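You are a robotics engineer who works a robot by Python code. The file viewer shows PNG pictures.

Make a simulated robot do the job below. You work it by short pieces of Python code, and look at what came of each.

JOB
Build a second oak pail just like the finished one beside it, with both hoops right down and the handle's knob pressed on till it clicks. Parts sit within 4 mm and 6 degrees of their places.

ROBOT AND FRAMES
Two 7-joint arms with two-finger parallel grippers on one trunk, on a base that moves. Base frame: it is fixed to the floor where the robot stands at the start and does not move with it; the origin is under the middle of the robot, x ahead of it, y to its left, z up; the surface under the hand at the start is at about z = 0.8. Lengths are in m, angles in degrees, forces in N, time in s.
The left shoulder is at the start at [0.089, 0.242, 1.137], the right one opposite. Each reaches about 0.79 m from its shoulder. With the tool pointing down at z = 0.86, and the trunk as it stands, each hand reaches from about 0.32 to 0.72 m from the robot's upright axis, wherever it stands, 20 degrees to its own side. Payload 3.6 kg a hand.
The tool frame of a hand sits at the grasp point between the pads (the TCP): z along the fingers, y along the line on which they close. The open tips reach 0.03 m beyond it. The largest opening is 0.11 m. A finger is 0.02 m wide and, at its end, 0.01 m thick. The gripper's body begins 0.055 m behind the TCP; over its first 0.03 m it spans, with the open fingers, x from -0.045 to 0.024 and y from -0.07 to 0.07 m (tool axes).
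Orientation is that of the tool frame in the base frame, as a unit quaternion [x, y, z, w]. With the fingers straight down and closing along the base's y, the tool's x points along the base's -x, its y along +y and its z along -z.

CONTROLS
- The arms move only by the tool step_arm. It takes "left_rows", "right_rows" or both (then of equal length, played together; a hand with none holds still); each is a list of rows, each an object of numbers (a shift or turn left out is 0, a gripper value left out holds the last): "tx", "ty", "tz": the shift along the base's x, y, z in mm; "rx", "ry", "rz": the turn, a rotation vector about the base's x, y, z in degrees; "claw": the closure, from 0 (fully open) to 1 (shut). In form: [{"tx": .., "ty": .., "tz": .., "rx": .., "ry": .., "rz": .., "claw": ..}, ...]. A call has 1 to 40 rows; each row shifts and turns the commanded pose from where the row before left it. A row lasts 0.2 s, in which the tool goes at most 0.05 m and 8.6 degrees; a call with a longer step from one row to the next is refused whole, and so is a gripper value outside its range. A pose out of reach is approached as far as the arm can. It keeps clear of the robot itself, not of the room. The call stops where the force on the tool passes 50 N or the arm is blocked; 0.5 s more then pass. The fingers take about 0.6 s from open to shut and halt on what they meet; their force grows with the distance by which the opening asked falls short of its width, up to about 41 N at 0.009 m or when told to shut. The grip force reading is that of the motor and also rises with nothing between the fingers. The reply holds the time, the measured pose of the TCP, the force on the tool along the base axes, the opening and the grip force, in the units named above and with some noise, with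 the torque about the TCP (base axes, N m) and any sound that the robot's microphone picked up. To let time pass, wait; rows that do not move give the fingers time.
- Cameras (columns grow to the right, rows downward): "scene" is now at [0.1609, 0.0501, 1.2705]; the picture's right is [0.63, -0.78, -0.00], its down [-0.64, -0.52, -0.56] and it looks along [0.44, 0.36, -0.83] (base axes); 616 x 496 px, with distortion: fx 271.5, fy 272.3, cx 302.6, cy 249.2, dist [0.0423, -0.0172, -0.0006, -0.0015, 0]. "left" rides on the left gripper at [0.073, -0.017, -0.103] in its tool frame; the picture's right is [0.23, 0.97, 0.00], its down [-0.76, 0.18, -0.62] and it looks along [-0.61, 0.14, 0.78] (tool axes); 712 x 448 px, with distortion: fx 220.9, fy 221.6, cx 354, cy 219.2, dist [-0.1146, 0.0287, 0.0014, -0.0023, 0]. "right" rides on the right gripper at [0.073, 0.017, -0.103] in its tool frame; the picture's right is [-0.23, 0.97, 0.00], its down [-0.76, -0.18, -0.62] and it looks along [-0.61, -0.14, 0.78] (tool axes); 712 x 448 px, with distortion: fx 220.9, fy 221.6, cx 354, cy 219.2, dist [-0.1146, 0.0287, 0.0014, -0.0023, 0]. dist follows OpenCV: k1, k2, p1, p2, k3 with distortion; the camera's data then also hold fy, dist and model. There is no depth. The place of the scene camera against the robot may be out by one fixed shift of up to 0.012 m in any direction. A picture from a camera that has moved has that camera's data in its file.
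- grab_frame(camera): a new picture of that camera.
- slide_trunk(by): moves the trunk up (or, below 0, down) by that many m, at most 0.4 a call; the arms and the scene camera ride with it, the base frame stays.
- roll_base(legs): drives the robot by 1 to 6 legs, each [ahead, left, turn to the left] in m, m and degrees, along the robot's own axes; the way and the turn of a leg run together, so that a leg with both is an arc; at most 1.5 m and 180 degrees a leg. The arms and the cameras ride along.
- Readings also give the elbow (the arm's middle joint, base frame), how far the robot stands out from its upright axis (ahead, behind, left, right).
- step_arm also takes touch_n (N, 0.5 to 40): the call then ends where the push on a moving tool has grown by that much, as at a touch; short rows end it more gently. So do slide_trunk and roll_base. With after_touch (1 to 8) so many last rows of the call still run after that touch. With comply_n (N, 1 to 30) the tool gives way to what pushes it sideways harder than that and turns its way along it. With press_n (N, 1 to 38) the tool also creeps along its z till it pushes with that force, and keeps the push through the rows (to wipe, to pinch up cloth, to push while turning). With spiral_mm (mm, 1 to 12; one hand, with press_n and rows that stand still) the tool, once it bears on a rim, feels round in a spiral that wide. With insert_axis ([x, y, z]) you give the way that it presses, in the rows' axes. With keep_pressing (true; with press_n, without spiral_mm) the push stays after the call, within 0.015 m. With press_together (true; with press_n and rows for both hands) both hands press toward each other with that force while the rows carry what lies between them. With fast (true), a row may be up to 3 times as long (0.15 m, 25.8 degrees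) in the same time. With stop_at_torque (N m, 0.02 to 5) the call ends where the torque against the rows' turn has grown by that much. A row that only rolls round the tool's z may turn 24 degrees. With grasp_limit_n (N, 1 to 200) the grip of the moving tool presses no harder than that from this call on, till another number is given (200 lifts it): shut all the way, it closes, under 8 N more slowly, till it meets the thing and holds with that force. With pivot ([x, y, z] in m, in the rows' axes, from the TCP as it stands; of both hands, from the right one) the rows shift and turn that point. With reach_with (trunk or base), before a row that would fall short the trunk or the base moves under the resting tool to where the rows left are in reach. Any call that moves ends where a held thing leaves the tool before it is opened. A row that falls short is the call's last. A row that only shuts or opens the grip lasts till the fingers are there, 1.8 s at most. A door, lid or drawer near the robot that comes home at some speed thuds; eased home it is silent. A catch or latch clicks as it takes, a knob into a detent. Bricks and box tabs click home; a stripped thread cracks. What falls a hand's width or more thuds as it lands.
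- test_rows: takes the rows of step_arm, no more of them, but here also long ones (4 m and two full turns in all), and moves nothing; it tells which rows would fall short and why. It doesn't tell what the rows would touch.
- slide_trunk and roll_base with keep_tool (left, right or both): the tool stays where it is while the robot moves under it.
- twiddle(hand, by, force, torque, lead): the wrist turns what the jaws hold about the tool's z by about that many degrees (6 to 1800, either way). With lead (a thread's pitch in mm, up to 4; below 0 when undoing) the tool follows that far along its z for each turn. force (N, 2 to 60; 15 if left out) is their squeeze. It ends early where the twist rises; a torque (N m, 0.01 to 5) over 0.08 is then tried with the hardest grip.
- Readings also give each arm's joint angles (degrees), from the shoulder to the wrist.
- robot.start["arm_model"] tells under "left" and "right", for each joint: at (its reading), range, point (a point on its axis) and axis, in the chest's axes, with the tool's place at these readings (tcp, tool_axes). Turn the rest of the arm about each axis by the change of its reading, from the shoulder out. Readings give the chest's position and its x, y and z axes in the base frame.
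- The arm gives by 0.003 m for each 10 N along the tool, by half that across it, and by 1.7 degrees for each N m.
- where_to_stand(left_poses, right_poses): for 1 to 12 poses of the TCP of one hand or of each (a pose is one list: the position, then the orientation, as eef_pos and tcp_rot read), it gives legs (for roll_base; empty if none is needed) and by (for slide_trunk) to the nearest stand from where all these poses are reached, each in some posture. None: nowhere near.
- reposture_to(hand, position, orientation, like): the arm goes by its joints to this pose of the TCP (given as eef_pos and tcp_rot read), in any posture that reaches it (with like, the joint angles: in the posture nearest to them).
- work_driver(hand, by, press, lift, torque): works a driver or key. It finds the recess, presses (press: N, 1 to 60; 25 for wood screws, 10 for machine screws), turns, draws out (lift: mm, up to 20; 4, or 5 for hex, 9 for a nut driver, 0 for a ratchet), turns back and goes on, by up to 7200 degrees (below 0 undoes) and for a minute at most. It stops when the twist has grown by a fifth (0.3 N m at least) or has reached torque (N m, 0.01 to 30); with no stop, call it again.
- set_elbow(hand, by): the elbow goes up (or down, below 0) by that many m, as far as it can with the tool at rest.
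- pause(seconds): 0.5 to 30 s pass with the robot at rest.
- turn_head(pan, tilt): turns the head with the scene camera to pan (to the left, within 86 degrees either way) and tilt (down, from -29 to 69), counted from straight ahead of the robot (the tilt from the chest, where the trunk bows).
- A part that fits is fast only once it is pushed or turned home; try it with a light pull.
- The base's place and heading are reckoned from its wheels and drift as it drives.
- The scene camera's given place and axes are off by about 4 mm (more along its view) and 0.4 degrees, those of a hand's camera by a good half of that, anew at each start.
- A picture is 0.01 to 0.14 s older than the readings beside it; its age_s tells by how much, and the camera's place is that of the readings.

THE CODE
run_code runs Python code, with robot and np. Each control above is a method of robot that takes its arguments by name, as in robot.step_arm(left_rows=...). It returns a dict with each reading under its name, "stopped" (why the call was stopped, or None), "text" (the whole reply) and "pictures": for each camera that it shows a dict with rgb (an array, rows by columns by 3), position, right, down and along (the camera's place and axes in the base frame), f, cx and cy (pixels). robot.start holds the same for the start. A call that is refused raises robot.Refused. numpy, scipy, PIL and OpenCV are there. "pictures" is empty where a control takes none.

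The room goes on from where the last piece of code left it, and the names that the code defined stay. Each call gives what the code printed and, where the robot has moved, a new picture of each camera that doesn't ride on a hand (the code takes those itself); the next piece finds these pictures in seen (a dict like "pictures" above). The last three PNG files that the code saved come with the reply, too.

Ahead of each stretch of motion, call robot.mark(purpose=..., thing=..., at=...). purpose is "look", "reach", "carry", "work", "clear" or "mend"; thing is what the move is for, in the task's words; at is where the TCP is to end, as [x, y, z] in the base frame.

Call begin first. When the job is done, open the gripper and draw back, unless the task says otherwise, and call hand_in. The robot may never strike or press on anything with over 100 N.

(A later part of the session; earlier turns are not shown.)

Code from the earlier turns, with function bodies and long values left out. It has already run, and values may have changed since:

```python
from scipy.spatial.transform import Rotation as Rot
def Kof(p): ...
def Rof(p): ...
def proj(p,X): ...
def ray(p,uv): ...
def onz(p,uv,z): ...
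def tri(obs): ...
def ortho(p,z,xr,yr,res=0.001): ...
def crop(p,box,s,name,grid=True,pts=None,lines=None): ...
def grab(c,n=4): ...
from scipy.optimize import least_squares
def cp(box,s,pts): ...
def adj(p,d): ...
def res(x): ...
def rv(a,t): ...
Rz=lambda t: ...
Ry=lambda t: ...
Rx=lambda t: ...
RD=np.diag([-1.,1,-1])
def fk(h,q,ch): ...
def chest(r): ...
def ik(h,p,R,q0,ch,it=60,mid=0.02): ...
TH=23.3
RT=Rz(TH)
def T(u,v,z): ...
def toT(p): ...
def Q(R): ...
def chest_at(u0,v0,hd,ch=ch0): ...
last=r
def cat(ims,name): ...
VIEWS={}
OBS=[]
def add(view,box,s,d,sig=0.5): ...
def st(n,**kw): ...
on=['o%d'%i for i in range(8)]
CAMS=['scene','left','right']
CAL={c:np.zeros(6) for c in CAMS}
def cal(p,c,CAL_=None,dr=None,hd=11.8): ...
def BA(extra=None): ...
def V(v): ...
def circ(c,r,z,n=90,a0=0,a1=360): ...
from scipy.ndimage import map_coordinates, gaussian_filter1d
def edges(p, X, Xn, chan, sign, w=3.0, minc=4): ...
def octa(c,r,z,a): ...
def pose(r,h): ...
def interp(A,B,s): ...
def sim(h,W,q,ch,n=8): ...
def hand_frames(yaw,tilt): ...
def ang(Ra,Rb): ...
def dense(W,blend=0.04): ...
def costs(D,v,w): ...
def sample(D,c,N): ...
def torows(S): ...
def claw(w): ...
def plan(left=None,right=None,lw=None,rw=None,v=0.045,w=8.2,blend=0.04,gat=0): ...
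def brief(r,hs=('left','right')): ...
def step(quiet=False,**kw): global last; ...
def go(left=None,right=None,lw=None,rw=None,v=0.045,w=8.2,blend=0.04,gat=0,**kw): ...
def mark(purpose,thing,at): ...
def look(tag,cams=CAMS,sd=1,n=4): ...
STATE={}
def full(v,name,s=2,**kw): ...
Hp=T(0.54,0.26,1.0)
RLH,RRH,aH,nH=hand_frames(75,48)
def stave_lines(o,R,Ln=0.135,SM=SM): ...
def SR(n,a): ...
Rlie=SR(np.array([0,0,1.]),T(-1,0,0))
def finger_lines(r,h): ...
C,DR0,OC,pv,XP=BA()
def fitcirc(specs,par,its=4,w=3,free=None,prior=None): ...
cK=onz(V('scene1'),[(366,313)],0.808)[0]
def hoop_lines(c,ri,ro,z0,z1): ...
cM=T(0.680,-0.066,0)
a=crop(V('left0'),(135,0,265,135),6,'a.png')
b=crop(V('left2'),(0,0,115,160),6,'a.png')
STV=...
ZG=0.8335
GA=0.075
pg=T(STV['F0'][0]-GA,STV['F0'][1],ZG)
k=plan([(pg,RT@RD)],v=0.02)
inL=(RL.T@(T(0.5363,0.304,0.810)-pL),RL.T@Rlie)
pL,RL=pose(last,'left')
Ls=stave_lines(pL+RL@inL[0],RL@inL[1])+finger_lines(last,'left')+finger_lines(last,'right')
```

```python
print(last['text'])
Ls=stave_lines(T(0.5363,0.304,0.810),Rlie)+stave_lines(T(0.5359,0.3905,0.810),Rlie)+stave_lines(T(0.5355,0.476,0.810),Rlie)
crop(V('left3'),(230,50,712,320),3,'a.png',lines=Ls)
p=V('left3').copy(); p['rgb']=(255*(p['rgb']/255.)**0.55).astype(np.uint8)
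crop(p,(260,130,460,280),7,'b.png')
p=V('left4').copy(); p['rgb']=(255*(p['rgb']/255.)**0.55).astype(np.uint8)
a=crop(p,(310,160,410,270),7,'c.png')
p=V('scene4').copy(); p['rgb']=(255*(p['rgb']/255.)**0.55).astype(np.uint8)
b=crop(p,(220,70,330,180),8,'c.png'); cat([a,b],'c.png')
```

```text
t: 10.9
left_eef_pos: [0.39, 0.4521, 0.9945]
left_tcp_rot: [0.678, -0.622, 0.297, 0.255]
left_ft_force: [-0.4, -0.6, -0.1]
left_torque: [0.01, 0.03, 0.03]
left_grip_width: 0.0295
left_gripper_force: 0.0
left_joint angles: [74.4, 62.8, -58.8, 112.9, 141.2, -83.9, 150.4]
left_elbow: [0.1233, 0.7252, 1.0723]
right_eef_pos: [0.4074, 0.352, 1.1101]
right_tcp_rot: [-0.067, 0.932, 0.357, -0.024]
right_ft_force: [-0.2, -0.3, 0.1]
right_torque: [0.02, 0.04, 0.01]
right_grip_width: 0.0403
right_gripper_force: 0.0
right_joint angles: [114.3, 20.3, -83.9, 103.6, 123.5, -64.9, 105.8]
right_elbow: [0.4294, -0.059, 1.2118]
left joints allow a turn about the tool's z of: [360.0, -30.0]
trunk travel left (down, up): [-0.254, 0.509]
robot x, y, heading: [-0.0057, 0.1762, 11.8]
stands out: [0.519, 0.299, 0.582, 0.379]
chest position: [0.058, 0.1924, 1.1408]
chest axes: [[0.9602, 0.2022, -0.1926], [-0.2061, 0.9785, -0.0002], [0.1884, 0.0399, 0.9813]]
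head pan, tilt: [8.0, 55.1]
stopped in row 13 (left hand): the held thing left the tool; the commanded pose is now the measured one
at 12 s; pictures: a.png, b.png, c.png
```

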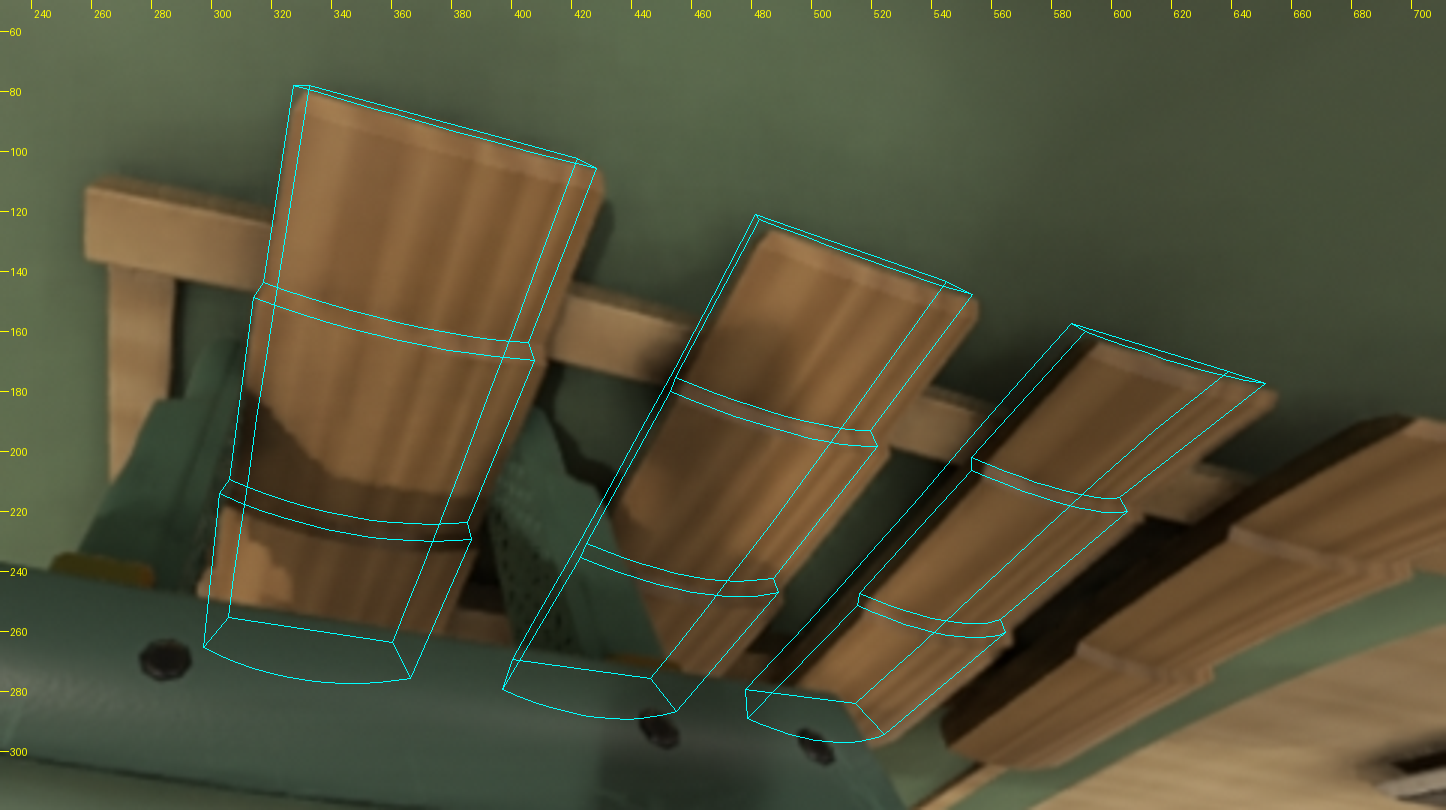

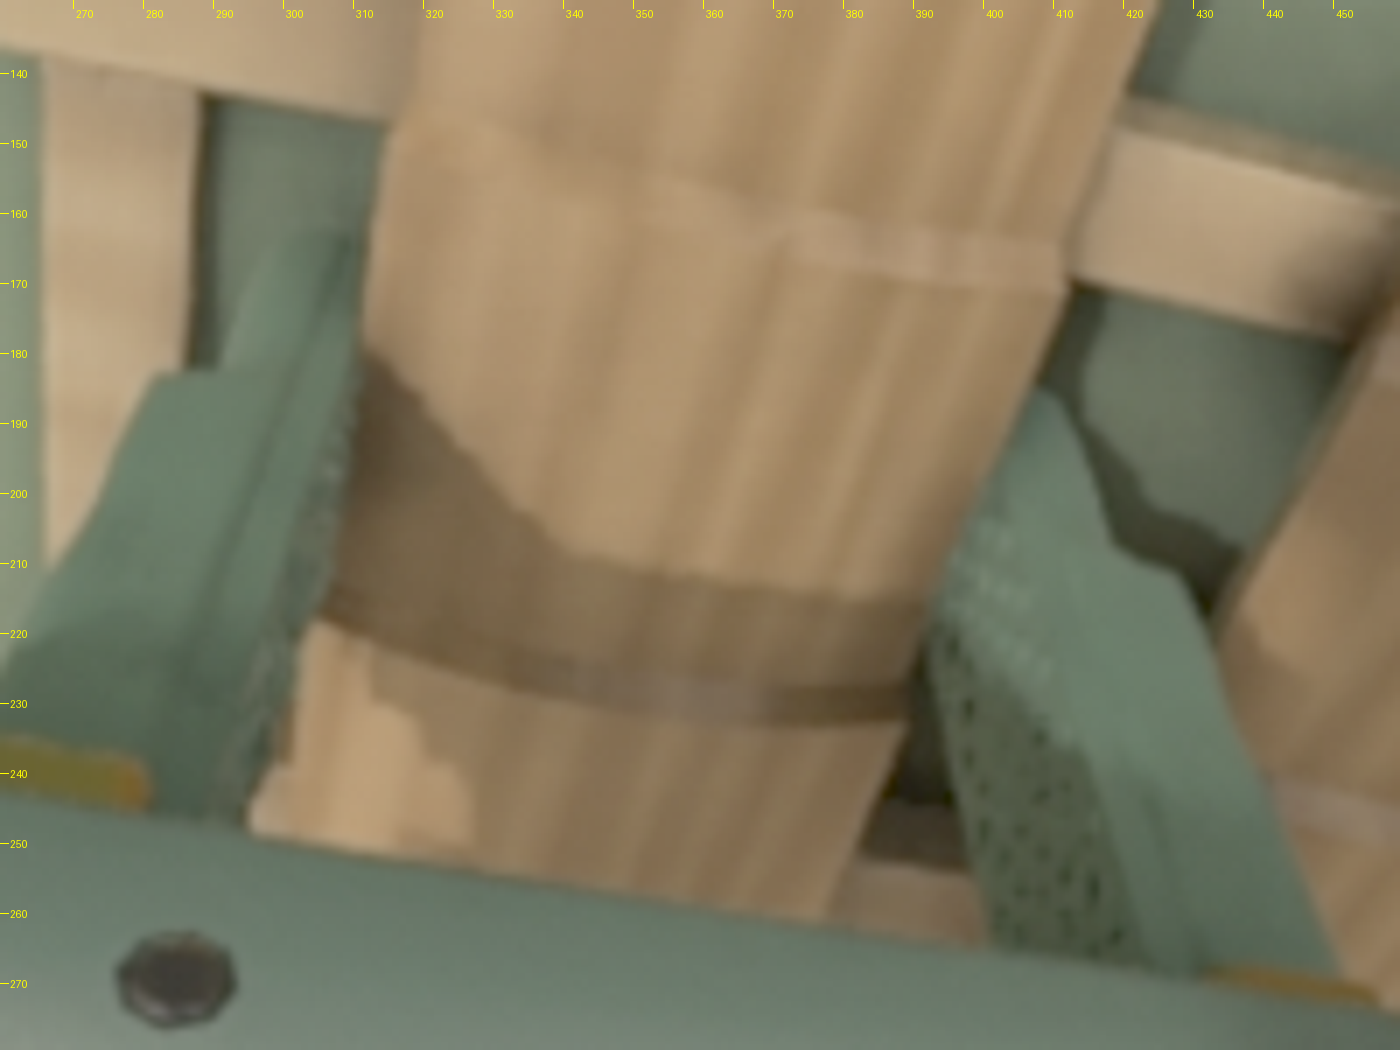

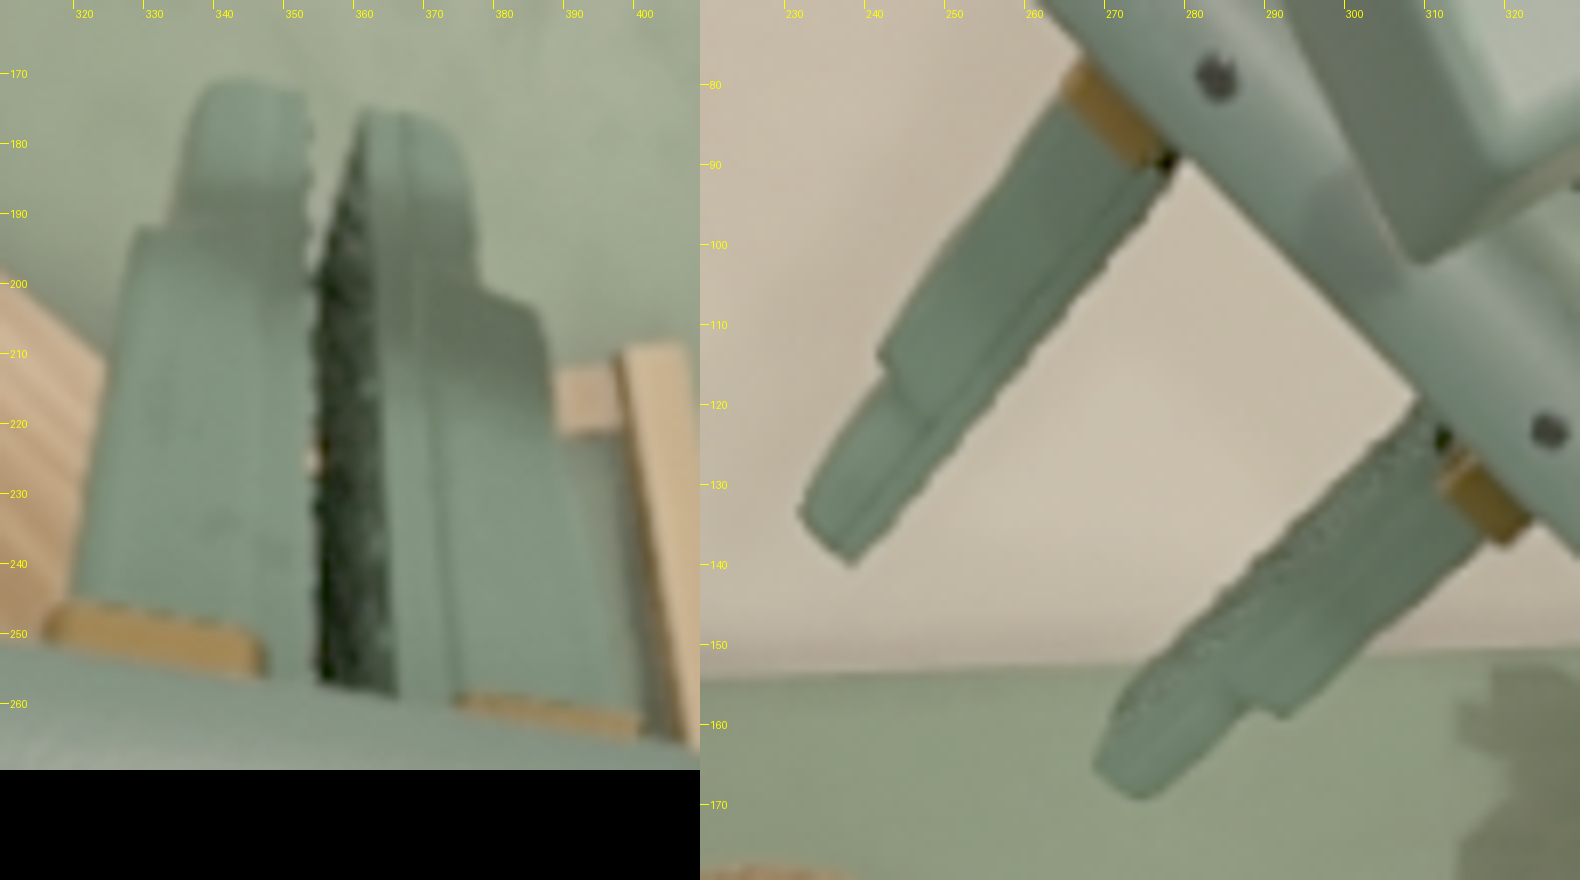

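```python
def blob(p,uv,r):
    g=p['rgb'].astype(float)[...,1]; u,v=uv
    for it in range(3):
        Y,X=np.mgrid[int(v-r-1):int(v+r+2),int(u-r-1):int(u+r+2)]; d=np.hypot(X-u,Y-v); s=g[Y,X]
        ring=(d>r-1.5)&(d<=r); A=np.c_[np.ones(ring.sum()),X[ring]-u,Y[ring]-v]; co=np.linalg.lstsq(A,s[ring],rcond=None)[0]
        bg=co[0]+co[1]*(X-u)+co[2]*(Y-v); k=1-s/bg; k=np.clip((k/k[d<r].max()-0.2)/0.45,0,1)*(d<r)
        u,v=(k*X).sum()/k.sum(),(k*Y).sum()/k.sum()
    return np.array([u,v])
STATE['0']=robot.start; STATE['1']=r1=dict(left_eef_pos=[0.2852,0.6644,1.0749],left_tcp_rot=[-0.1035,0.995,0,0],right_eef_pos=[0.3203,0.2912,1.1219],right_tcp_rot=[-0.103,0.995,0,0])
# nominal camera mounts (tool frame), estimated from the data
MNT={}
for h in ['left','right']:
    Ps=[];Rs=[]
    for t in ['0','1','2']:
        p,R=pose(STATE[t],h); q=VIEWS[h+t][0]; Ps.append(R.T@(q['position']-p)); Rs.append(R.T@Rof(q).T)
    print(np.array(Ps)); MNT[h]=(np.mean(Ps,0),Rot.from_matrix(Rs).mean().as_matrix())
Mi=np.diag([1,-1,1.]); pm=(MNT['left'][0]+Mi@MNT['right'][0])/2; Rm=Rot.from_matrix([MNT['left'][1],Mi@MNT['right'][1]@np.diag([-1,1,1.])]).mean().as_matrix()
MNT={'left':(pm,Rm),'right':(Mi@pm,Mi@Rm@np.diag([-1,1,1.]))}; print(MNT['left'])
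def tool_at(h,t):
    q=VIEWS[h+t][0]; R=Rof(q).T@MNT[h][1].T; return q['position']-R@MNT[h][0],R
print(toT(tool_at('left','3')[0]),toT(tool_at('left','4')[0]),toT(tool_at('right','4')[0]))
SC=[]
for i,uv in enumerate([(209,256.5),(284.5,269.5),(449,292.5),(501.5,298)]): SC.append(('left1','left',i,blob(VIEWS['left1'][0],uv,12 if i<3 else 9)))
for i,uv in enumerate([(200.5,302),(255,296.5),(424.5,273),(501.5,260)]): SC.append(('right1','right',i,blob(VIEWS['right1'][0],uv,12 if i else 9)))
for i,uv in [(0,(363,144)),(1,(327.5,141)),(2,(245,134))]: SC.append(('scene1','right',i,blob(VIEWS['scene1'][0],uv,7)))
for i,uv in [(0,(340.5,138.5)),(1,(325,122.5)),(2,(283.5,78.5)),(3,(263,57))]: SC.append(('scene2','right',i,blob(VIEWS['scene2'][0],uv,5)))
for i,uv in [(0,(602.5,198.5)),(1,(554.5,179.5)),(3,(422.5,129.5))]: SC.append(('scene0','right',i,blob(VIEWS['scene0'][0],uv,9 if i<3 else 6.5)))
for i,uv in enumerate(cp((100,60),4,[(369,320),(339,355),(261,454),(226,498)])): SC.append(('scene4','left',i,blob(VIEWS['scene4'][0],uv,4)))
for s_ in SC: print(s_)
```

```text
[[ 0.0743 -0.0166 -0.1021]
 [ 0.0719 -0.0173 -0.1033]
 [ 0.0727 -0.017  -0.1025]]
[[ 0.0733  0.015  -0.1038]
 [ 0.0739  0.0162 -0.1033]
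 [ 0.0731  0.0154 -0.1034]]
(array([ 0.0732, -0.0162, -0.103 ]), array([[ 0.2274, -0.7621, -0.6062],
       [ 0.9738,  0.178 ,  0.1415],
       [ 0.    , -0.6225,  0.7826]]))
[0.463  0.3036 0.8355] [0.5371 0.2612 0.9949] [0.5132 0.1625 1.1116]
('left1', 'left', 0, array([208.9004, 256.686 ]))
('left1', 'left', 1, array([284.8381, 269.5602]))
('left1', 'left', 2, array([449.1196, 292.5681]))
('left1', 'left', 3, array([501.3694, 298.7356]))
('right1', 'right', 0, array([201.1596, 302.133 ]))
('right1', 'right', 1, array([255.2345, 296.615 ]))
('right1', 'right', 2, array([424.8315, 273.0758]))
('right1', 'right', 3, array([501.7646, 259.6365]))
('scene1', 'right', 0, array([362.7783, 144.1323]))
('scene1', 'right', 1, array([327.6223, 141.3295]))
('scene1', 'right', 2, array([244.7469, 134.3171]))
('scene2', 'right', 0, array([340.0156, 138.7999]))
('scene2', 'right', 1, array([325.0476, 123.0796]))
('scene2', 'right', 2, array([283.2055,  78.6399]))
('scene2', 'right', 3, array([263.2394,  57.2132]))
('scene0', 'right', 0, array([602.2925, 198.4923]))
('scene0', 'right', 1, array([554.2245, 179.9094]))
('scene0', 'right', 3, array([421.8855, 129.7949]))
('scene4', 'left', 0, array([191.7284, 139.6334]))
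('scene4', 'left', 1, array([184.4111, 148.7033]))
('scene4', 'left', 2, array([165.0459, 173.0181]))
('scene4', 'left', 3, array([156.2331, 184.4465]))
at 12 s; pictures: none, as the robot has not moved
```

```python
for c in ['left','right','scene']:
    for i in range(4):
        r=robot.grab_frame(camera=c); p=r['pictures'][c]; print(c,p['position'],p['along'],p['age_s'])
print(r.keys())
print(robot.start['pictures'].keys(), last['pictures'].keys())
for t in ['2','3','4']:
    for h in ['left','right']:
        r=STATE[t]; f=fk(h,r[h+'_joint angles'],chest(r)); print(t,h,toT(r[h+'_eef_pos']),toT(f[0]),toT(tool_at(h,t)[0]) if h+t in VIEWS else None, np.degrees(Rot.from_matrix(tool_at(h,t)[1]@pose(r,h)[1].T).as_rotvec()) if h+t in VIEWS else None)
```

```text
left [0.4015 0.4773 1.1193] [-0.1078 -0.1569 -0.9817] 0.039
left [0.4015 0.4773 1.1193] [-0.1078 -0.1569 -0.9817] 0.039
left [0.4015 0.4773 1.1193] [-0.1078 -0.1569 -0.9817] 0.039
left [0.4015 0.4773 1.1193] [-0.1078 -0.1569 -0.9817] 0.039
right [0.3427 0.2855 1.199 ] [ 0.5407  0.5006 -0.6761] 0.041
right [0.3427 0.2855 1.199 ] [ 0.5407  0.5006 -0.6761] 0.041
right [0.3427 0.2855 1.199 ] [ 0.5407  0.5006 -0.6761] 0.041
right [0.3427 0.2855 1.199 ] [ 0.5407  0.5006 -0.6761] 0.041
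scene [0.1629 0.2249 1.2711] [ 0.5379  0.1945 -0.8202] 0.054
scene [0.1629 0.2249 1.2711] [ 0.5379  0.1945 -0.8202] 0.054
scene [0.1629 0.2249 1.2711] [ 0.5379  0.1945 -0.8202] 0.054
scene [0.1629 0.2249 1.2711] [ 0.5379  0.1945 -0.8202] 0.054
dict_keys(['stopped', 'text', 'taken', 'pictures'])
dict_keys(['scene', 'right', 'left']) dict_keys([])
2 left [0.4622 0.3029 0.8748] [0.4617 0.3032 0.8762] [0.4627 0.302  0.8743] [-0.036  -0.0751  0.0179]
2 right [0.5144 0.1624 1.1117] [0.5126 0.1632 1.1125] [0.5139 0.1618 1.1112] [-0.0486  0.1417  0.1695]
3 left [0.4614 0.3041 0.8351] [0.4623 0.3034 0.8349] [0.463  0.3036 0.8355] [-0.0733  0.0322 -0.0536]
3 right [0.5135 0.162  1.1101] [0.514  0.1616 1.1117] None None
4 left [0.537  0.261  0.9945] [0.5371 0.2624 0.9962] [0.5371 0.2612 0.9949] [-0.1729  0.22   -0.0141]
4 right [0.5134 0.1621 1.1101] [0.5133 0.1629 1.112 ] [0.5132 0.1625 1.1116] [-0.0598  0.0433  0.1955]
at 12 s; pictures: none, as the robot has not moved
```

```python
def fused(h,t):
    p,R=pose(STATE[t],h)
    if h+t in VIEWS: return interp((p,R),tool_at(h,t),0.5)
    return p,R
def rawview(v):
    p,c,sd=VIEWS[v]; q=dict(p); t=v[len(c):]
    if c!='scene':
        tp,tR=fused(c,t); q['position']=tp+tR@MNT[c][0]; q['right'],q['down'],q['along']=(tR@MNT[c][1]).T
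    return q
add('scene4',(100,60),4,{'Xbr':(495,762),'Xbl':(563,826),'Xtr':(697,637),'Xtl':(757,687),'B0h2':(459,681),'B0tr2':(503,724),'B0tl2':(403,724),'B2h':(143,699)})
add('right4',(260,100),6,{'Xbl':(105,145),'Xbr':(285,192),'Xtl':(40,595),'Xtr':(197,600),'B0tr2':(314,243)})
add('left4',(230,0),4,{'Xtl':(150,661),'Xtr':(41,765)})
add('left3',(230,50),3,{'F1tr':(770,230),'F1tl':(977,298),'F2tr':(1098,341),'F2tl':(1277,391),'F3tr':(1415,419),'F3br':(947,747)},1.0)
def BA2():
    names=sorted({o[1] for o in OBS if o[1] not in on}); names=[n for n in names if sum(o[1]==n for o in OBS)>1]
    RV={v:rawview(v) for v in VIEWS if any(o[0]==v for o in OBS)}
    X0=np.array([tri([(RV[o[0]],o[2]) for o in OBS if o[1]==n])[0] for n in names])
    for s_ in SC: RV[s_[0]]=rawview(s_[0])
    vs=list(RV)
    for s_ in SC:
        k=s_[1]+s_[0][len(VIEWS[s_[0]][1]):]
        if k not in vs: vs.append(k); RV[k]=rawview(k)
    nv=len(vs); byv={v:[o for o in OBS if o[0]==v and (o[1] in names or o[1] in on)] for v in vs}
    def unpack(x):
        C={c:x[6*i:6*i+6] for i,c in enumerate(CAMS)}; C['shift']=x[18:21]; dr=x[21:24]; oc=x[24:29]; sw=x[29:35]; pv=dict(zip(vs,x[35:35+6*nv].reshape(nv,6)))
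        X=dict(zip(names,x[35+6*nv:].reshape(-1,3)))
        for i in range(8): X['o%d'%i]=oc[:3]+Rz(oc[4]-45*i)@[oc[3],0,0]
        return C,dr,oc,pv,X,sw
    FU={(s_[1],s_[0][len(VIEWS[s_[0]][1]):]):fused(s_[1],s_[0][len(VIEWS[s_[0]][1]):]) for s_ in SC}
    def res(x):
        C,dr,oc,pv,X,sw=unpack(x); r=[]
        for v in vs:
            if not byv[v]: continue
            p,c,sd=VIEWS[v]; q=cal(adj(RV[v],pv[v]),c,C,dr if sd==0 else None,0.2 if sd==0 else 11.8)
            uv=proj(q,[X[o[1]] for o in byv[v]]); r.append(((uv-[o[2] for o in byv[v]])/np.array([o[3] for o in byv[v]])[:,None]).ravel())
        SW=np.array([[sw[0],-sw[1],sw[2]],[sw[3],-sw[4],sw[5]],[sw[3],sw[4],sw[5]],[sw[0],sw[1],sw[2]]])
        for v,h,i,uv in SC:
            p,c,sd=VIEWS[v]; t=v[len(c):]; tp,tR=FU[(h,t)]; Xw=tp+tR@SW[i]
            cpos=RV[h+t]['position']; d=pv[h+t]; Xw=cpos+d[:3]+Rot.from_rotvec(d[3:]).apply(Xw-cpos)
            q=cal(adj(RV[v],pv[v]),c,C,None,0.2 if sd==0 else 11.8); r.append((proj(q,Xw)[0]-uv)/0.3)
        r+=[C['scene']/[.003,.003,.005,.005,.005,.005],C['left']/[.0015,.0015,.0025,.003,.003,.003],C['right']/[.0015,.0015,.0025,.003,.003,.003],C['shift']/.006,dr/[.005,.005,.01],(np.array(list(pv.values()))/[.0005,.0005,.0005,.0012,.0012,.0012]).ravel(),[(sw[0]-sw[3])/1e-4]]
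        return np.concatenate(r)
    x0=np.r_[np.zeros(24),0.5055,-0.0551,0.824,0.0636,55.5,0.018,0.044,-0.065,0.018,0.024,-0.065,np.zeros(6*nv),X0.ravel()]
    s=least_squares(res,x0,x_scale='jac',max_nfev=15); s=least_squares(res,s.x,loss='soft_l1',f_scale=2,x_scale='jac',max_nfev=10)
    print('rms',np.sqrt(np.mean(s.fun**2)),np.abs(s.fun).max())
    return unpack(s.x)
C,DR0,OC,PV,XP,sw=BA2(); CAL.update(C); print(C,DR0,OC,sw)
for n in ['F0','F1','F2','F3','B0','B1','B2','B3','X']:
    print(n,[toT(XP[n+k]).round(4).tolist() for k in ['tr','tl','br','bl','h','tr2'] if n+k in XP])
HD={0:0.2,1:11.8}
def V(v):
    p,c,sd=VIEWS[v]; return cal(adj(rawview(v),PV.get(v,np.zeros(6))),c,None,DR0 if sd==0 else None,HD[sd])
print(toT(onz(V('scene4'),cp((100,60),4,[(503,724),(403,724),(558,484),(466,487)]),0.8155)),toT(onz(V('scene4'),cp((100,60),4,[(459,681),(558,484),(466,487)]),0.822)))
full('left4','a.png')
```

```text
rms 0.5544448812229738 3.1958117217254767
{'scene': array([-0.0021,  0.0006, -0.0072,  0.0021,  0.0014,  0.0006]), 'left': array([-0.0012, -0.0011, -0.0011,  0.0004,  0.0018, -0.0042]), 'right': array([ 0.0009, -0.0017,  0.0007, -0.0014,  0.0021,  0.0027]), 'shift': array([0.0032, 0.0002, 0.0065])} [0.0009 0.0038 0.0056] [ 0.5048 -0.0468  0.8288  0.0625 56.1868] [ 0.0232  0.0459 -0.065   0.0233  0.0252 -0.065 ]
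F0 [[0.4015, 0.2774, 0.8173], [0.4013, 0.3295, 0.8181], [0.5355, 0.2754, 0.8241], [0.5352, 0.3338, 0.8234]]
F1 [[0.4007, 0.3626, 0.8182], [0.4006, 0.4151, 0.8172], [0.5352, 0.3602, 0.8245], [0.5347, 0.4187, 0.824]]
F2 [[0.3999, 0.4474, 0.8183], [0.4002, 0.4997, 0.8179], [0.5349, 0.4458, 0.8239], [0.5338, 0.5037, 0.8242]]
F3 [[0.3994, 0.5322, 0.8183], [0.3995, 0.5849, 0.8177], [0.5338, 0.5299, 0.8247], [0.5342, 0.5882, 0.8226]]
B0 [[0.5946, 0.2779, 0.8171], [0.5973, 0.332, 0.8144], [0.7758, 0.2757, 0.8268], [0.7788, 0.3347, 0.826], [0.6179, 0.3039, 0.8248], [0.5913, 0.2855, 0.8221]]
B1 [[0.645, 0.3629, 0.817], [0.6448, 0.4161, 0.8179], [0.7796, 0.362, 0.8243], [0.778, 0.42, 0.8248]]
B2 [[0.5933, 0.4473, 0.8176], [0.5945, 0.5017, 0.8161], [0.7783, 0.4463, 0.8247], [0.7777, 0.5046, 0.8245], [0.6173, 0.474, 0.824]]
B3 [[0.6421, 0.5319, 0.8191], [0.6432, 0.585, 0.8184], [0.7787, 0.531, 0.8236], [0.7782, 0.5892, 0.8237]]
X [[0.6616, 0.1855, 0.8058], [0.621, 0.1513, 0.8057], [0.5791, 0.2929, 0.8058], [0.5314, 0.2516, 0.8139]]
[[0.5965 0.2877 0.8155]
 [0.5996 0.3405 0.8155]
 [0.7852 0.2719 0.8155]
 [0.7853 0.3292 0.8155]] [[0.6221 0.3123 0.822 ]
 [0.7776 0.2701 0.822 ]
 [0.7777 0.3267 0.822 ]]
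at 12 s; pictures: a.png
```

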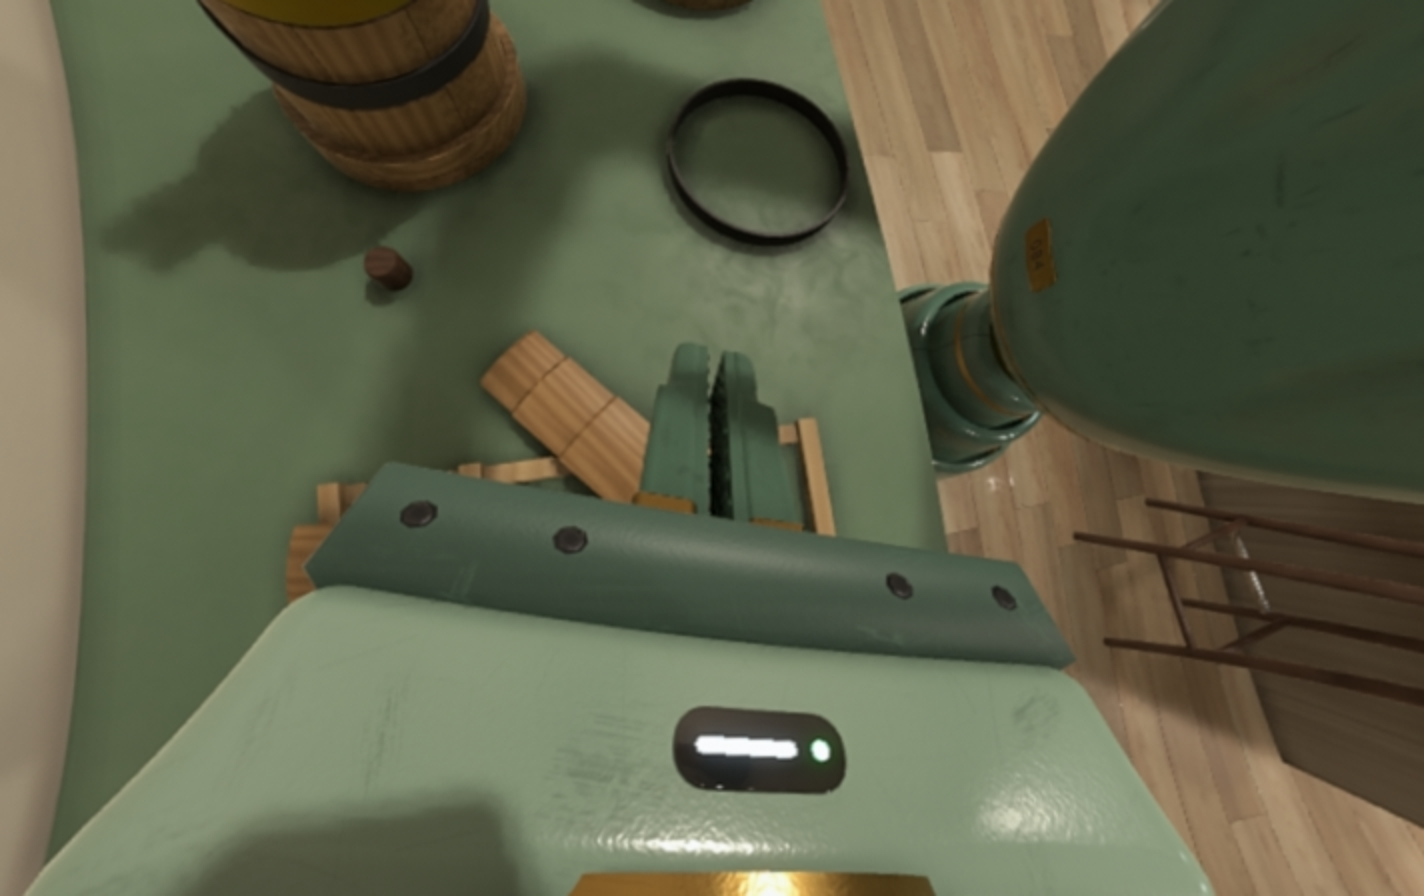

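```python
bb=toT(onz(V('scene4'),cp((100,60),4,[(495,762),(563,826)]),0.818)); print(bb)
b0=bb.mean(0); t0=(toT(XP['Xtr'])+toT(XP['Xtl']))/2; d=t0-b0; d[2]=0; print(np.linalg.norm(d)); d/=np.linalg.norm(d); az=np.degrees(np.arctan2(d[1],d[0])); print(az)
g=b0+0.036*d; RX=RT@Rz(az)@RD
mark('mend','stave',T(g[0],g[1],0.875))
go([(T(g[0],g[1],0.92),interp((0,RLH),(0,RX),0.9)[1]),(T(g[0],g[1],0.875),RX)],lw=0.072)
look('5')
o=T(b0[0],b0[1],0.806); RlieX=SR(Rz(TH+az)@Ry(2.5)@[0,0,1.],Rz(TH+az)@Ry(2.5)@[1,0,0.])
crop(V('left5'),(230,70,520,290),5,'a.png',lines=stave_lines(o,RlieX)+finger_lines(last,'left'))
```

```text
[[0.5701 0.2886 0.818 ]
 [0.5289 0.2508 0.818 ]]
0.13675716036500238
-47.80442324275818
t 15.5 stopped: None ["left joints allow a turn about the tool's z of: [260.0, -110.0]"]
  left T [0.5732 0.2434 0.8734] F [0.1, -0.3, 0.0] M [0.01, -0.01, 0.03] w 0.0726 0.0 q [67, 36, -59, 106, 115, -134, 72]
  right T [0.5135 0.1619 1.1101] F [-0.6, -0.5, -0.4] M [0.0, 0.02, 0.0] w 0.0403 0.0 q [114, 20, -84, 104, 124, -65, 106]
  err left [-0.5  0.2 -1.6] [ 0.2  -0.16 -0.21]
at 16 s; pictures: scene, a.png
```

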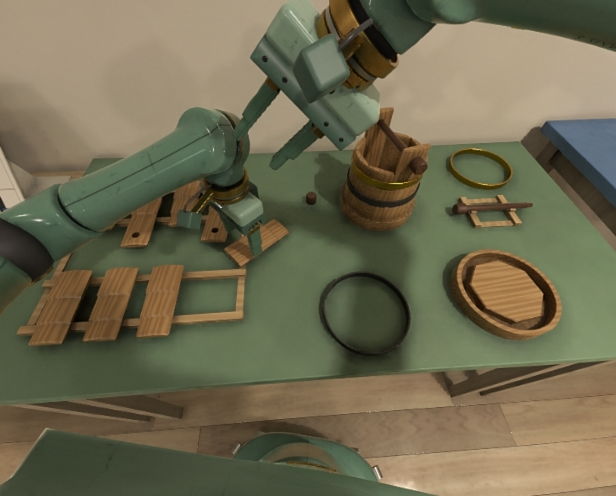

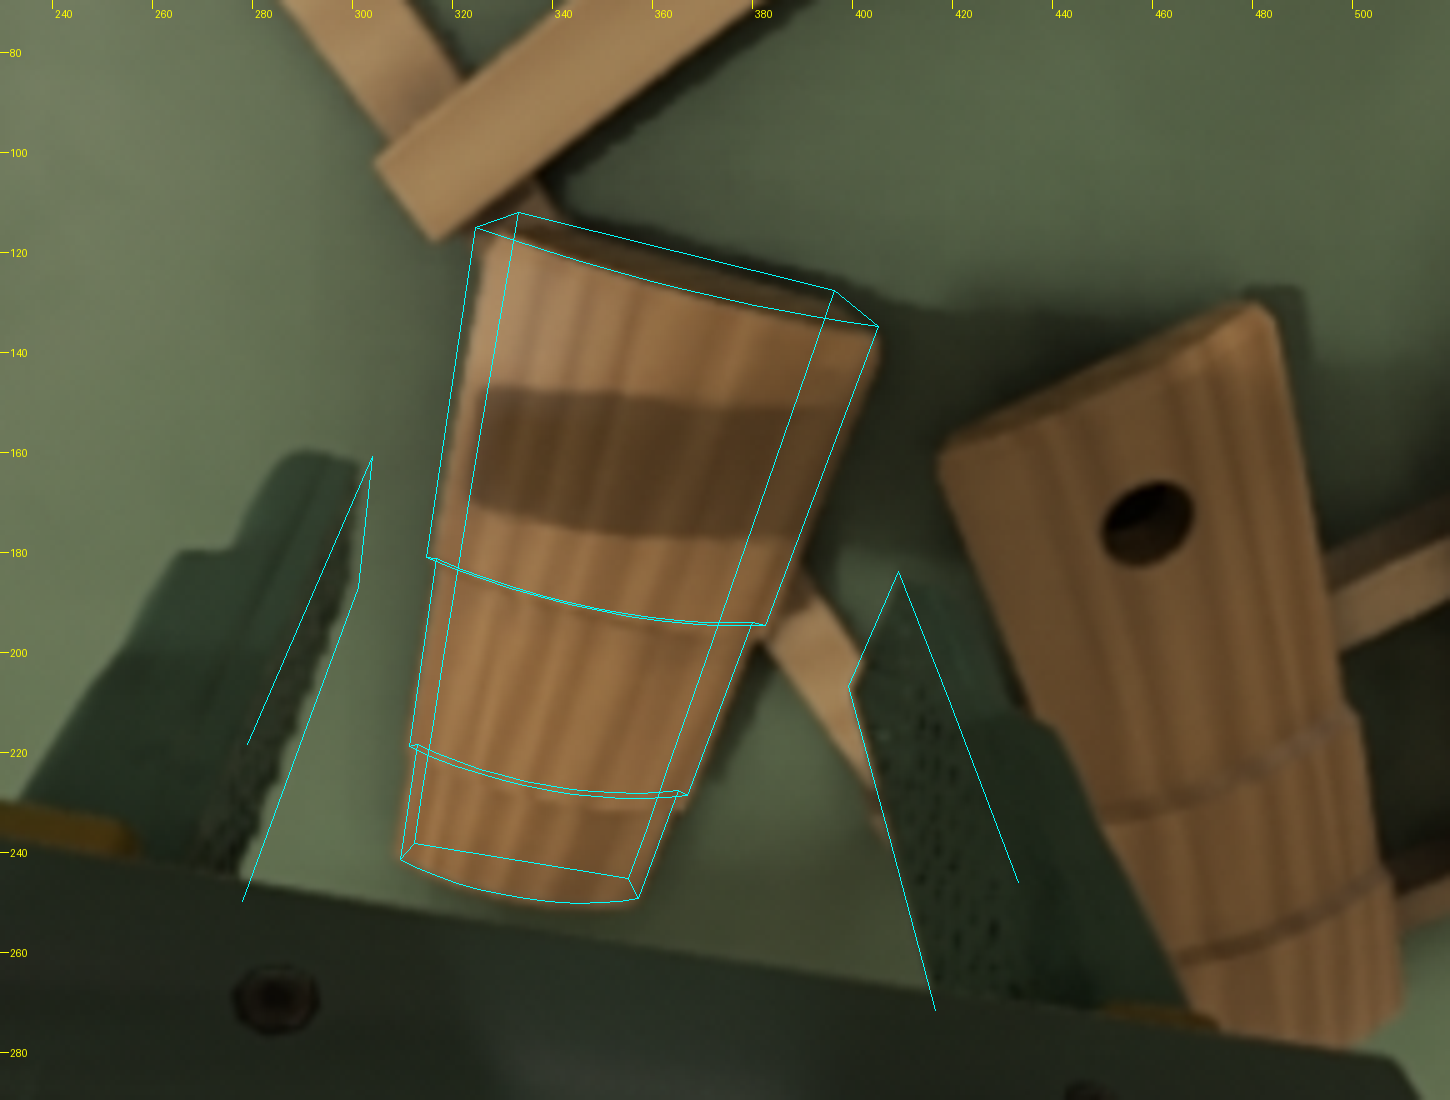

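```python
from scipy.spatial import ConvexHull
SM=dict(ap=0.060,R=[0.0777,0.0745,0.0713],z=[0.055,0.100],gap=0.0005)
def stave_pieces(Ln=0.135,SM=None):
    SM=SM or globals()['SM']; ap=SM['ap']; hw0=ap*np.tan(np.pi/8)-SM['gap']; R_=SM['R']; z1,z2=SM['z']
    def sec(r,z):
        am=np.pi/8-SM['gap']/r; a=np.linspace(-am,am,7)
        return np.vstack([[-hw0,0,z],np.c_[r*np.sin(a),r*np.cos(a)-ap,np.full(7,z)],[hw0,0,z]])
    return [np.vstack([sec(R_[0]-.002,0),sec(R_[0],.003),sec(R_[0],z1-.002),sec(R_[1],z1+.001)]),np.vstack([sec(R_[1],z1),sec(R_[1],z2-.002),sec(R_[2],z2+.001)]),np.vstack([sec(R_[2],z2),sec(R_[2],Ln-.004),sec(R_[2]-.0025,Ln)])]
def sil_samples(p,pieces,o,R,sp=3.0):
    UV=[proj(p,X@R.T+o) for X in pieces]; H=[ConvexHull(u) for u in UV]; out=[]
    Un=[]
    for X in pieces:
        c=(X@R.T+o-p['position'])@Rof(p).T; Un.append(c[:,:2]/c[:,2:])
    H=[ConvexHull(u) for u in Un]
    for k,(X,u,h) in enumerate(zip(pieces,UV,H)):
        vs=h.vertices; cen=u.mean(0)
        for i,j in zip(vs,np.roll(vs,-1)):
            l=np.linalg.norm(u[i]-u[j]); n=int(l/sp)
            if n<1 or l>2000: continue
            for s in (np.arange(n)+.5)/n:
                P=X[i]*(1-s)+X[j]*s; W=R@P+o; c=(W-p['position'])@Rof(p).T; un=c[:2]/c[2]
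                a,b=proj(p,[W,W+R@(X[j]-X[i])*1e-3]); t=(b-a)/(np.linalg.norm(b-a)+1e-12); nn=np.array([t[1],-t[0]])
                if any((H[m].equations@np.r_[un+nn*1.5/p['f'],1]).max()<0 for m in range(len(pieces)) if m!=k): continue
                out.append((P,a,nn))
    return out
def woodness(p):
    x=p['rgb'].astype(float); return (x[...,0]-x[...,1])/(x[...,0]+x[...,1]+12)
def find_sil(p,S,w=4,thr=0.06):
    img=p['rgb'].astype(float); wd=woodness(p); H,W=wd.shape; out=[]
    s=np.arange(-w-3,w+3.01,0.25)
    for P,a,nn in S:
        if not(4<a[0]<W-4 and 4<a[1]<H-4): continue
        pts=a+s[:,None]*nn; pr=map_coordinates(wd,[pts[:,1],pts[:,0]],order=1,mode='nearest')
        cr=np.where((pr[:-1]>thr)&(pr[1:]<=thr))[0]; cr=[k for k in cr if 11<k<len(s)-12 and pr[k-10]>0.09 and pr[k+10]<0.02]
        if len(cr)!=1: continue
        k=cr[0]; col=np.stack([map_coordinates(img[...,c],[pts[:,1],pts[:,0]],order=1,mode='nearest') for c in range(3)],1)[k-11:k+11]
        dcol=col[0]-col[-1]; al=np.clip((col-col[-1])@dcol/(dcol@dcol),0,1); e=s[k-11]+(al.sum()-.5)*0.25
        out.append((P,a+e*nn,nn))
    return out
def fit_obj(ps,pieces,o,R,sp=(.004,.004,.004),sr=(4,4,4),its=3,w=5):
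    x=np.zeros(6)
    for it in range(its):
        oo=o+R@x[:3]; RR=R@Rot.from_rotvec(x[3:]).as_matrix()
        E=[(p,[np.array(z) for z in zip(*f)]) for p in ps for f in [find_sil(p,sil_samples(p,pieces,oo,RR),w if it==0 else 3)] if len(f)>2]
        def f(x):
            oo=o+R@x[:3]; RR=R@Rot.from_rotvec(x[3:]).as_matrix()
            return np.concatenate([np.sum((proj(p,e[0]@RR.T+oo)-e[1])*e[2],1)/0.6 for p,e in E]+[x[:3]/np.array(sp),x[3:]/np.radians(sr)])
        s=least_squares(f,x,loss='soft_l1',x_scale='jac'); x=s.x
    print('fit: n',len(s.fun)-6,'med',np.median(np.abs(s.fun[:-6])*.6).round(2),'mean',np.mean(s.fun[:-6]*.6).round(2),'d mm',(x[:3]*1000).round(1),'deg',np.degrees(x[3:]).round(2))
    return o+R@x[:3],R@Rot.from_rotvec(x[3:]).as_matrix()
oX,RlX=fit_obj([V('left5'),V('scene4'),V('right4'),V('left4')],stave_pieces(),o,RlieX)
print(toT(oX),RT.T@RlX)
oo,RR=fit_obj([V('left2'),V('scene1'),V('right1'),V('left1'),V('scene0'),V('left0')],stave_pieces(),T(0.535,0.304,0.812),Rlie); print(toT(oo))
oo,RR=fit_obj([V('left3')],stave_pieces(),oo,RR); print(toT(oo))
for n in ['F1','F2','F3']:
    oo,RR=fit_obj([V('left2'),V('left3'),V('scene1'),V('right1'),V('left1'),V('scene0')],stave_pieces(),T(STV[n][0],STV[n][1],0.812),Rlie); print(toT(oo))
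```

```text
fit: n 258 med 0.26 mean 0.0 d mm [ 2.1 -1.   1.9] deg [-1.12 -1.09  1.37]
[0.5523 0.2697 0.8049] [[ 0.7538 -0.0015  0.6571]
 [ 0.6567 -0.0336 -0.7534]
 [ 0.0232  0.9994 -0.0243]]
fit: n 352 med 0.32 mean -0.01 d mm [ 0.1  0.8 -1.6] deg [-0.16  0.26 -0.05]
[0.5366 0.3039 0.8128]
fit: n 108 med 0.19 mean -0.05 d mm [ 0.4 -0.3  0.5] deg [-0.66 -0.08  0.5 ]
[0.5361 0.3035 0.8125]
fit: n 363 med 0.38 mean -0.0 d mm [ 0.2  0.6 -0.1] deg [-0.73  0.34  1.06]
[0.536  0.3893 0.8126]
fit: n 346 med 0.36 mean 0.22 d mm [0.5 1.  0.1] deg [-0.21  0.32  0.25]
[0.5354 0.4745 0.813 ]
fit: n 300 med 0.33 mean 0.08 d mm [1.2 1.6 0.4] deg [ 0.03  0.54 -0.21]
[0.5348 0.5593 0.8136]
at 16 s; pictures: none, as the robot has not moved
```

```python
RG=np.c_[-RlX[:,2],np.cross(-RlX[:,1],-RlX[:,2]),-RlX[:,1]]
pg=oX+RlX@[0,0.029,0.035]; print(toT(pg))
mark('mend','stave',pg)
k=plan([(pg,RG)],v=0.018); k['left_rows']+=[{'claw':1.0}]
step(**k,grasp_limit_n=9)
def inhand(h,t,o,R,Ln=0.135,views=None,**kw):
    oo,RR=fit_obj([V(v) for v in (views or [h+t])],stave_pieces(Ln),o,R,**kw); p,Rt=fused(h,t)
    return Rt.T@(oo-p),Rt.T@RR
look('6',['left']); i6=inhand('left','6',oX,RlX); print(i6)
go([(pg+[0,0,0.015],RG)],v=0.01)
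look('7',['left']); p,Rt=fused('left','7'); i7=inhand('left','7',p+Rt@i6[0],Rt@i6[1]); print(i7)
cat([crop(V('left6'),(270,90,450,280),4,'a.png'),crop(V('left7'),(270,90,450,280),4,'a.png')],'a.png')
```

```text
[0.5753 0.2424 0.833 ]
t 18.3 stopped: None ["left joints allow a turn about the tool's z of: [250.0, -110.0]"]
  left T [0.5762 0.2431 0.8354] F [0.5, 0.4, 0.3] M [0.02, 0.01, -0.02] w 0.0575 11.1 q [62, 33, -58, 102, 108, -133, 68]
  right T [0.5136 0.162  1.1101] F [-0.1, 0.1, -0.1] M [-0.02, 0.01, -0.02] w 0.0403 0.0 q [114, 20, -84, 104, 124, -65, 106]
fit: n 100 med 0.21 mean -0.05 d mm [0.3 1.4 0.5] deg [ 0.92 -0.26  1.06]
(array([0.0341, 0.0002, 0.0298]), array([[-0.0074, -0.0106, -0.9999],
       [ 0.9998, -0.0205, -0.0071],
       [-0.0204, -0.9997,  0.0107]]))
t 19.4 stopped: None ["left joints allow a turn about the tool's z of: [250.0, -110.0]"]
  left T [0.5743 0.2432 0.8478] F [-0.9, 0.1, -0.8] M [-0.02, 0.02, 0.0] w 0.0575 10.3 q [64, 34, -58, 104, 110, -133, 69]
  right T [0.5136 0.162  1.11  ] F [0.0, 0.1, 0.0] M [0.04, -0.01, -0.03] w 0.0403 0.1 q [114, 20, -84, 104, 124, -65, 106]
  err left [-1.2  0.4 -0.2] [-0.2  -0.35  0.19]
fit: n 102 med 0.18 mean -0.05 d mm [ 0.1 -0.3 -0. ] deg [-0.28 -0.06  0.3 ]
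(array([0.0341, 0.0003, 0.0301]), array([[-0.0084, -0.0056, -0.9999],
       [ 0.9996, -0.0258, -0.0083],
       [-0.0257, -0.9997,  0.0058]]))
at 19 s; pictures: scene, a.png
```

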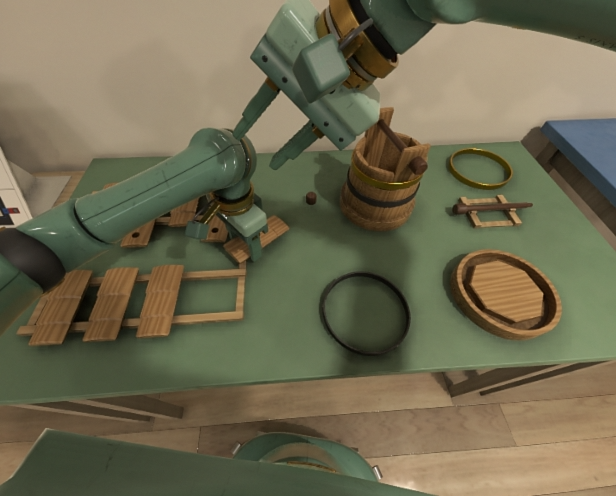

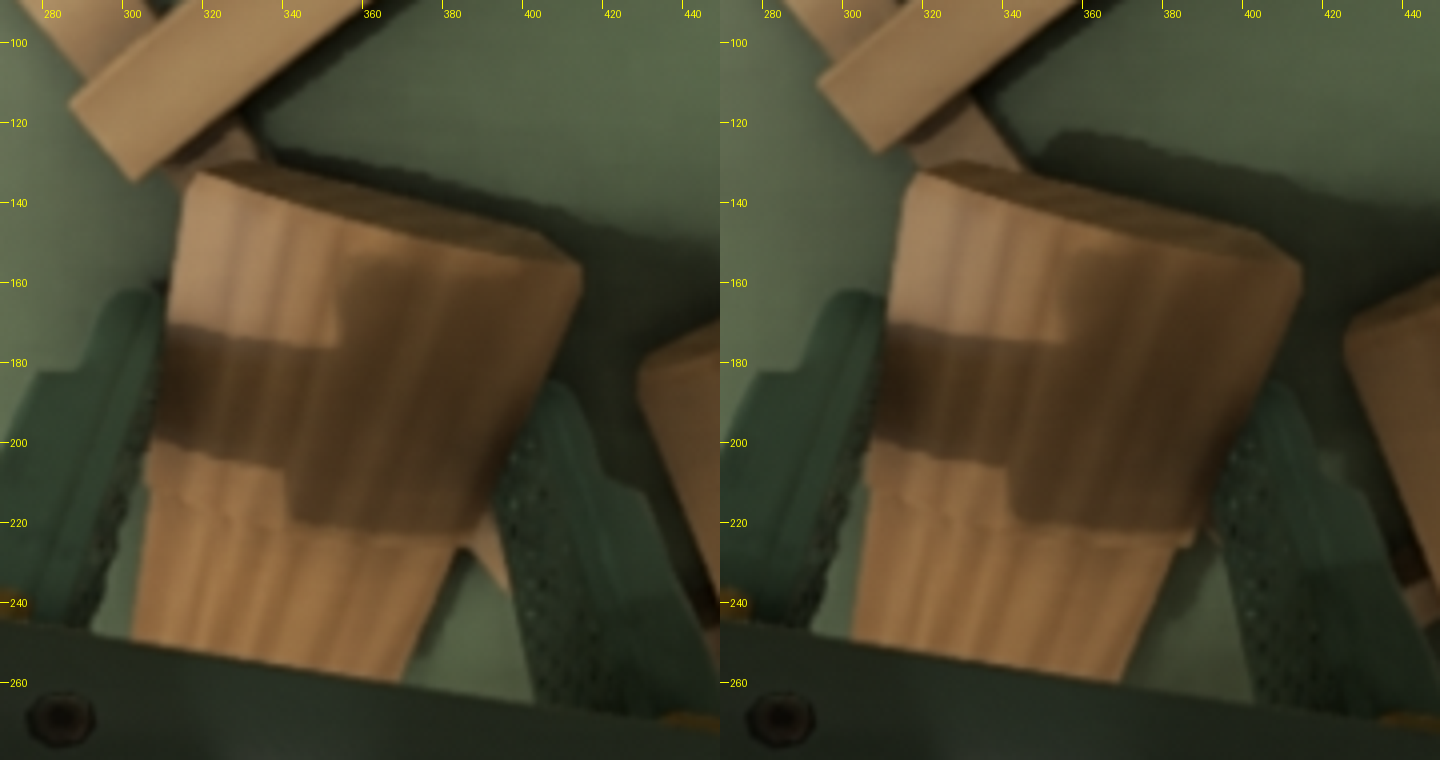

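```python
last=robot.pause(seconds=2); brief(last,['left'])
look('8',['left']); p,Rt=fused('left','8'); i8=inhand('left','8',p+Rt@i7[0],Rt@i7[1]); print(i8)
a=V('left7');b=V('left8'); dd=dict(a); dd['rgb']=np.clip(128+4*(b['rgb'].astype(int)-a['rgb']),0,255).astype(np.uint8)
cat([crop(b,(270,90,450,280),4,'a.png'),crop(dd,(270,90,450,280),4,'a.png')],'a.png')
```

```text
t 21.4 stopped: None ['left_mean force: [-0.15, 0.1, -0.66]', 'right_mean force: [0.07, 0.0, 0.09]']
  left T [0.574  0.2432 0.8481] F [0.1, -1.0, -0.9] M [0.02, -0.01, -0.02] w 0.0575 10.7 q [64, 34, -58, 104, 110, -133, 69]
fit: n 102 med 0.19 mean -0.03 d mm [ 0.  0. -0.] deg [0.02 0.   0.  ]
(array([0.0341, 0.0003, 0.03  ]), array([[-0.0084, -0.006 , -0.9999],
       [ 0.9996, -0.0258, -0.0083],
       [-0.0258, -0.9996,  0.0062]]))
at 21 s; pictures: scene, a.png
```

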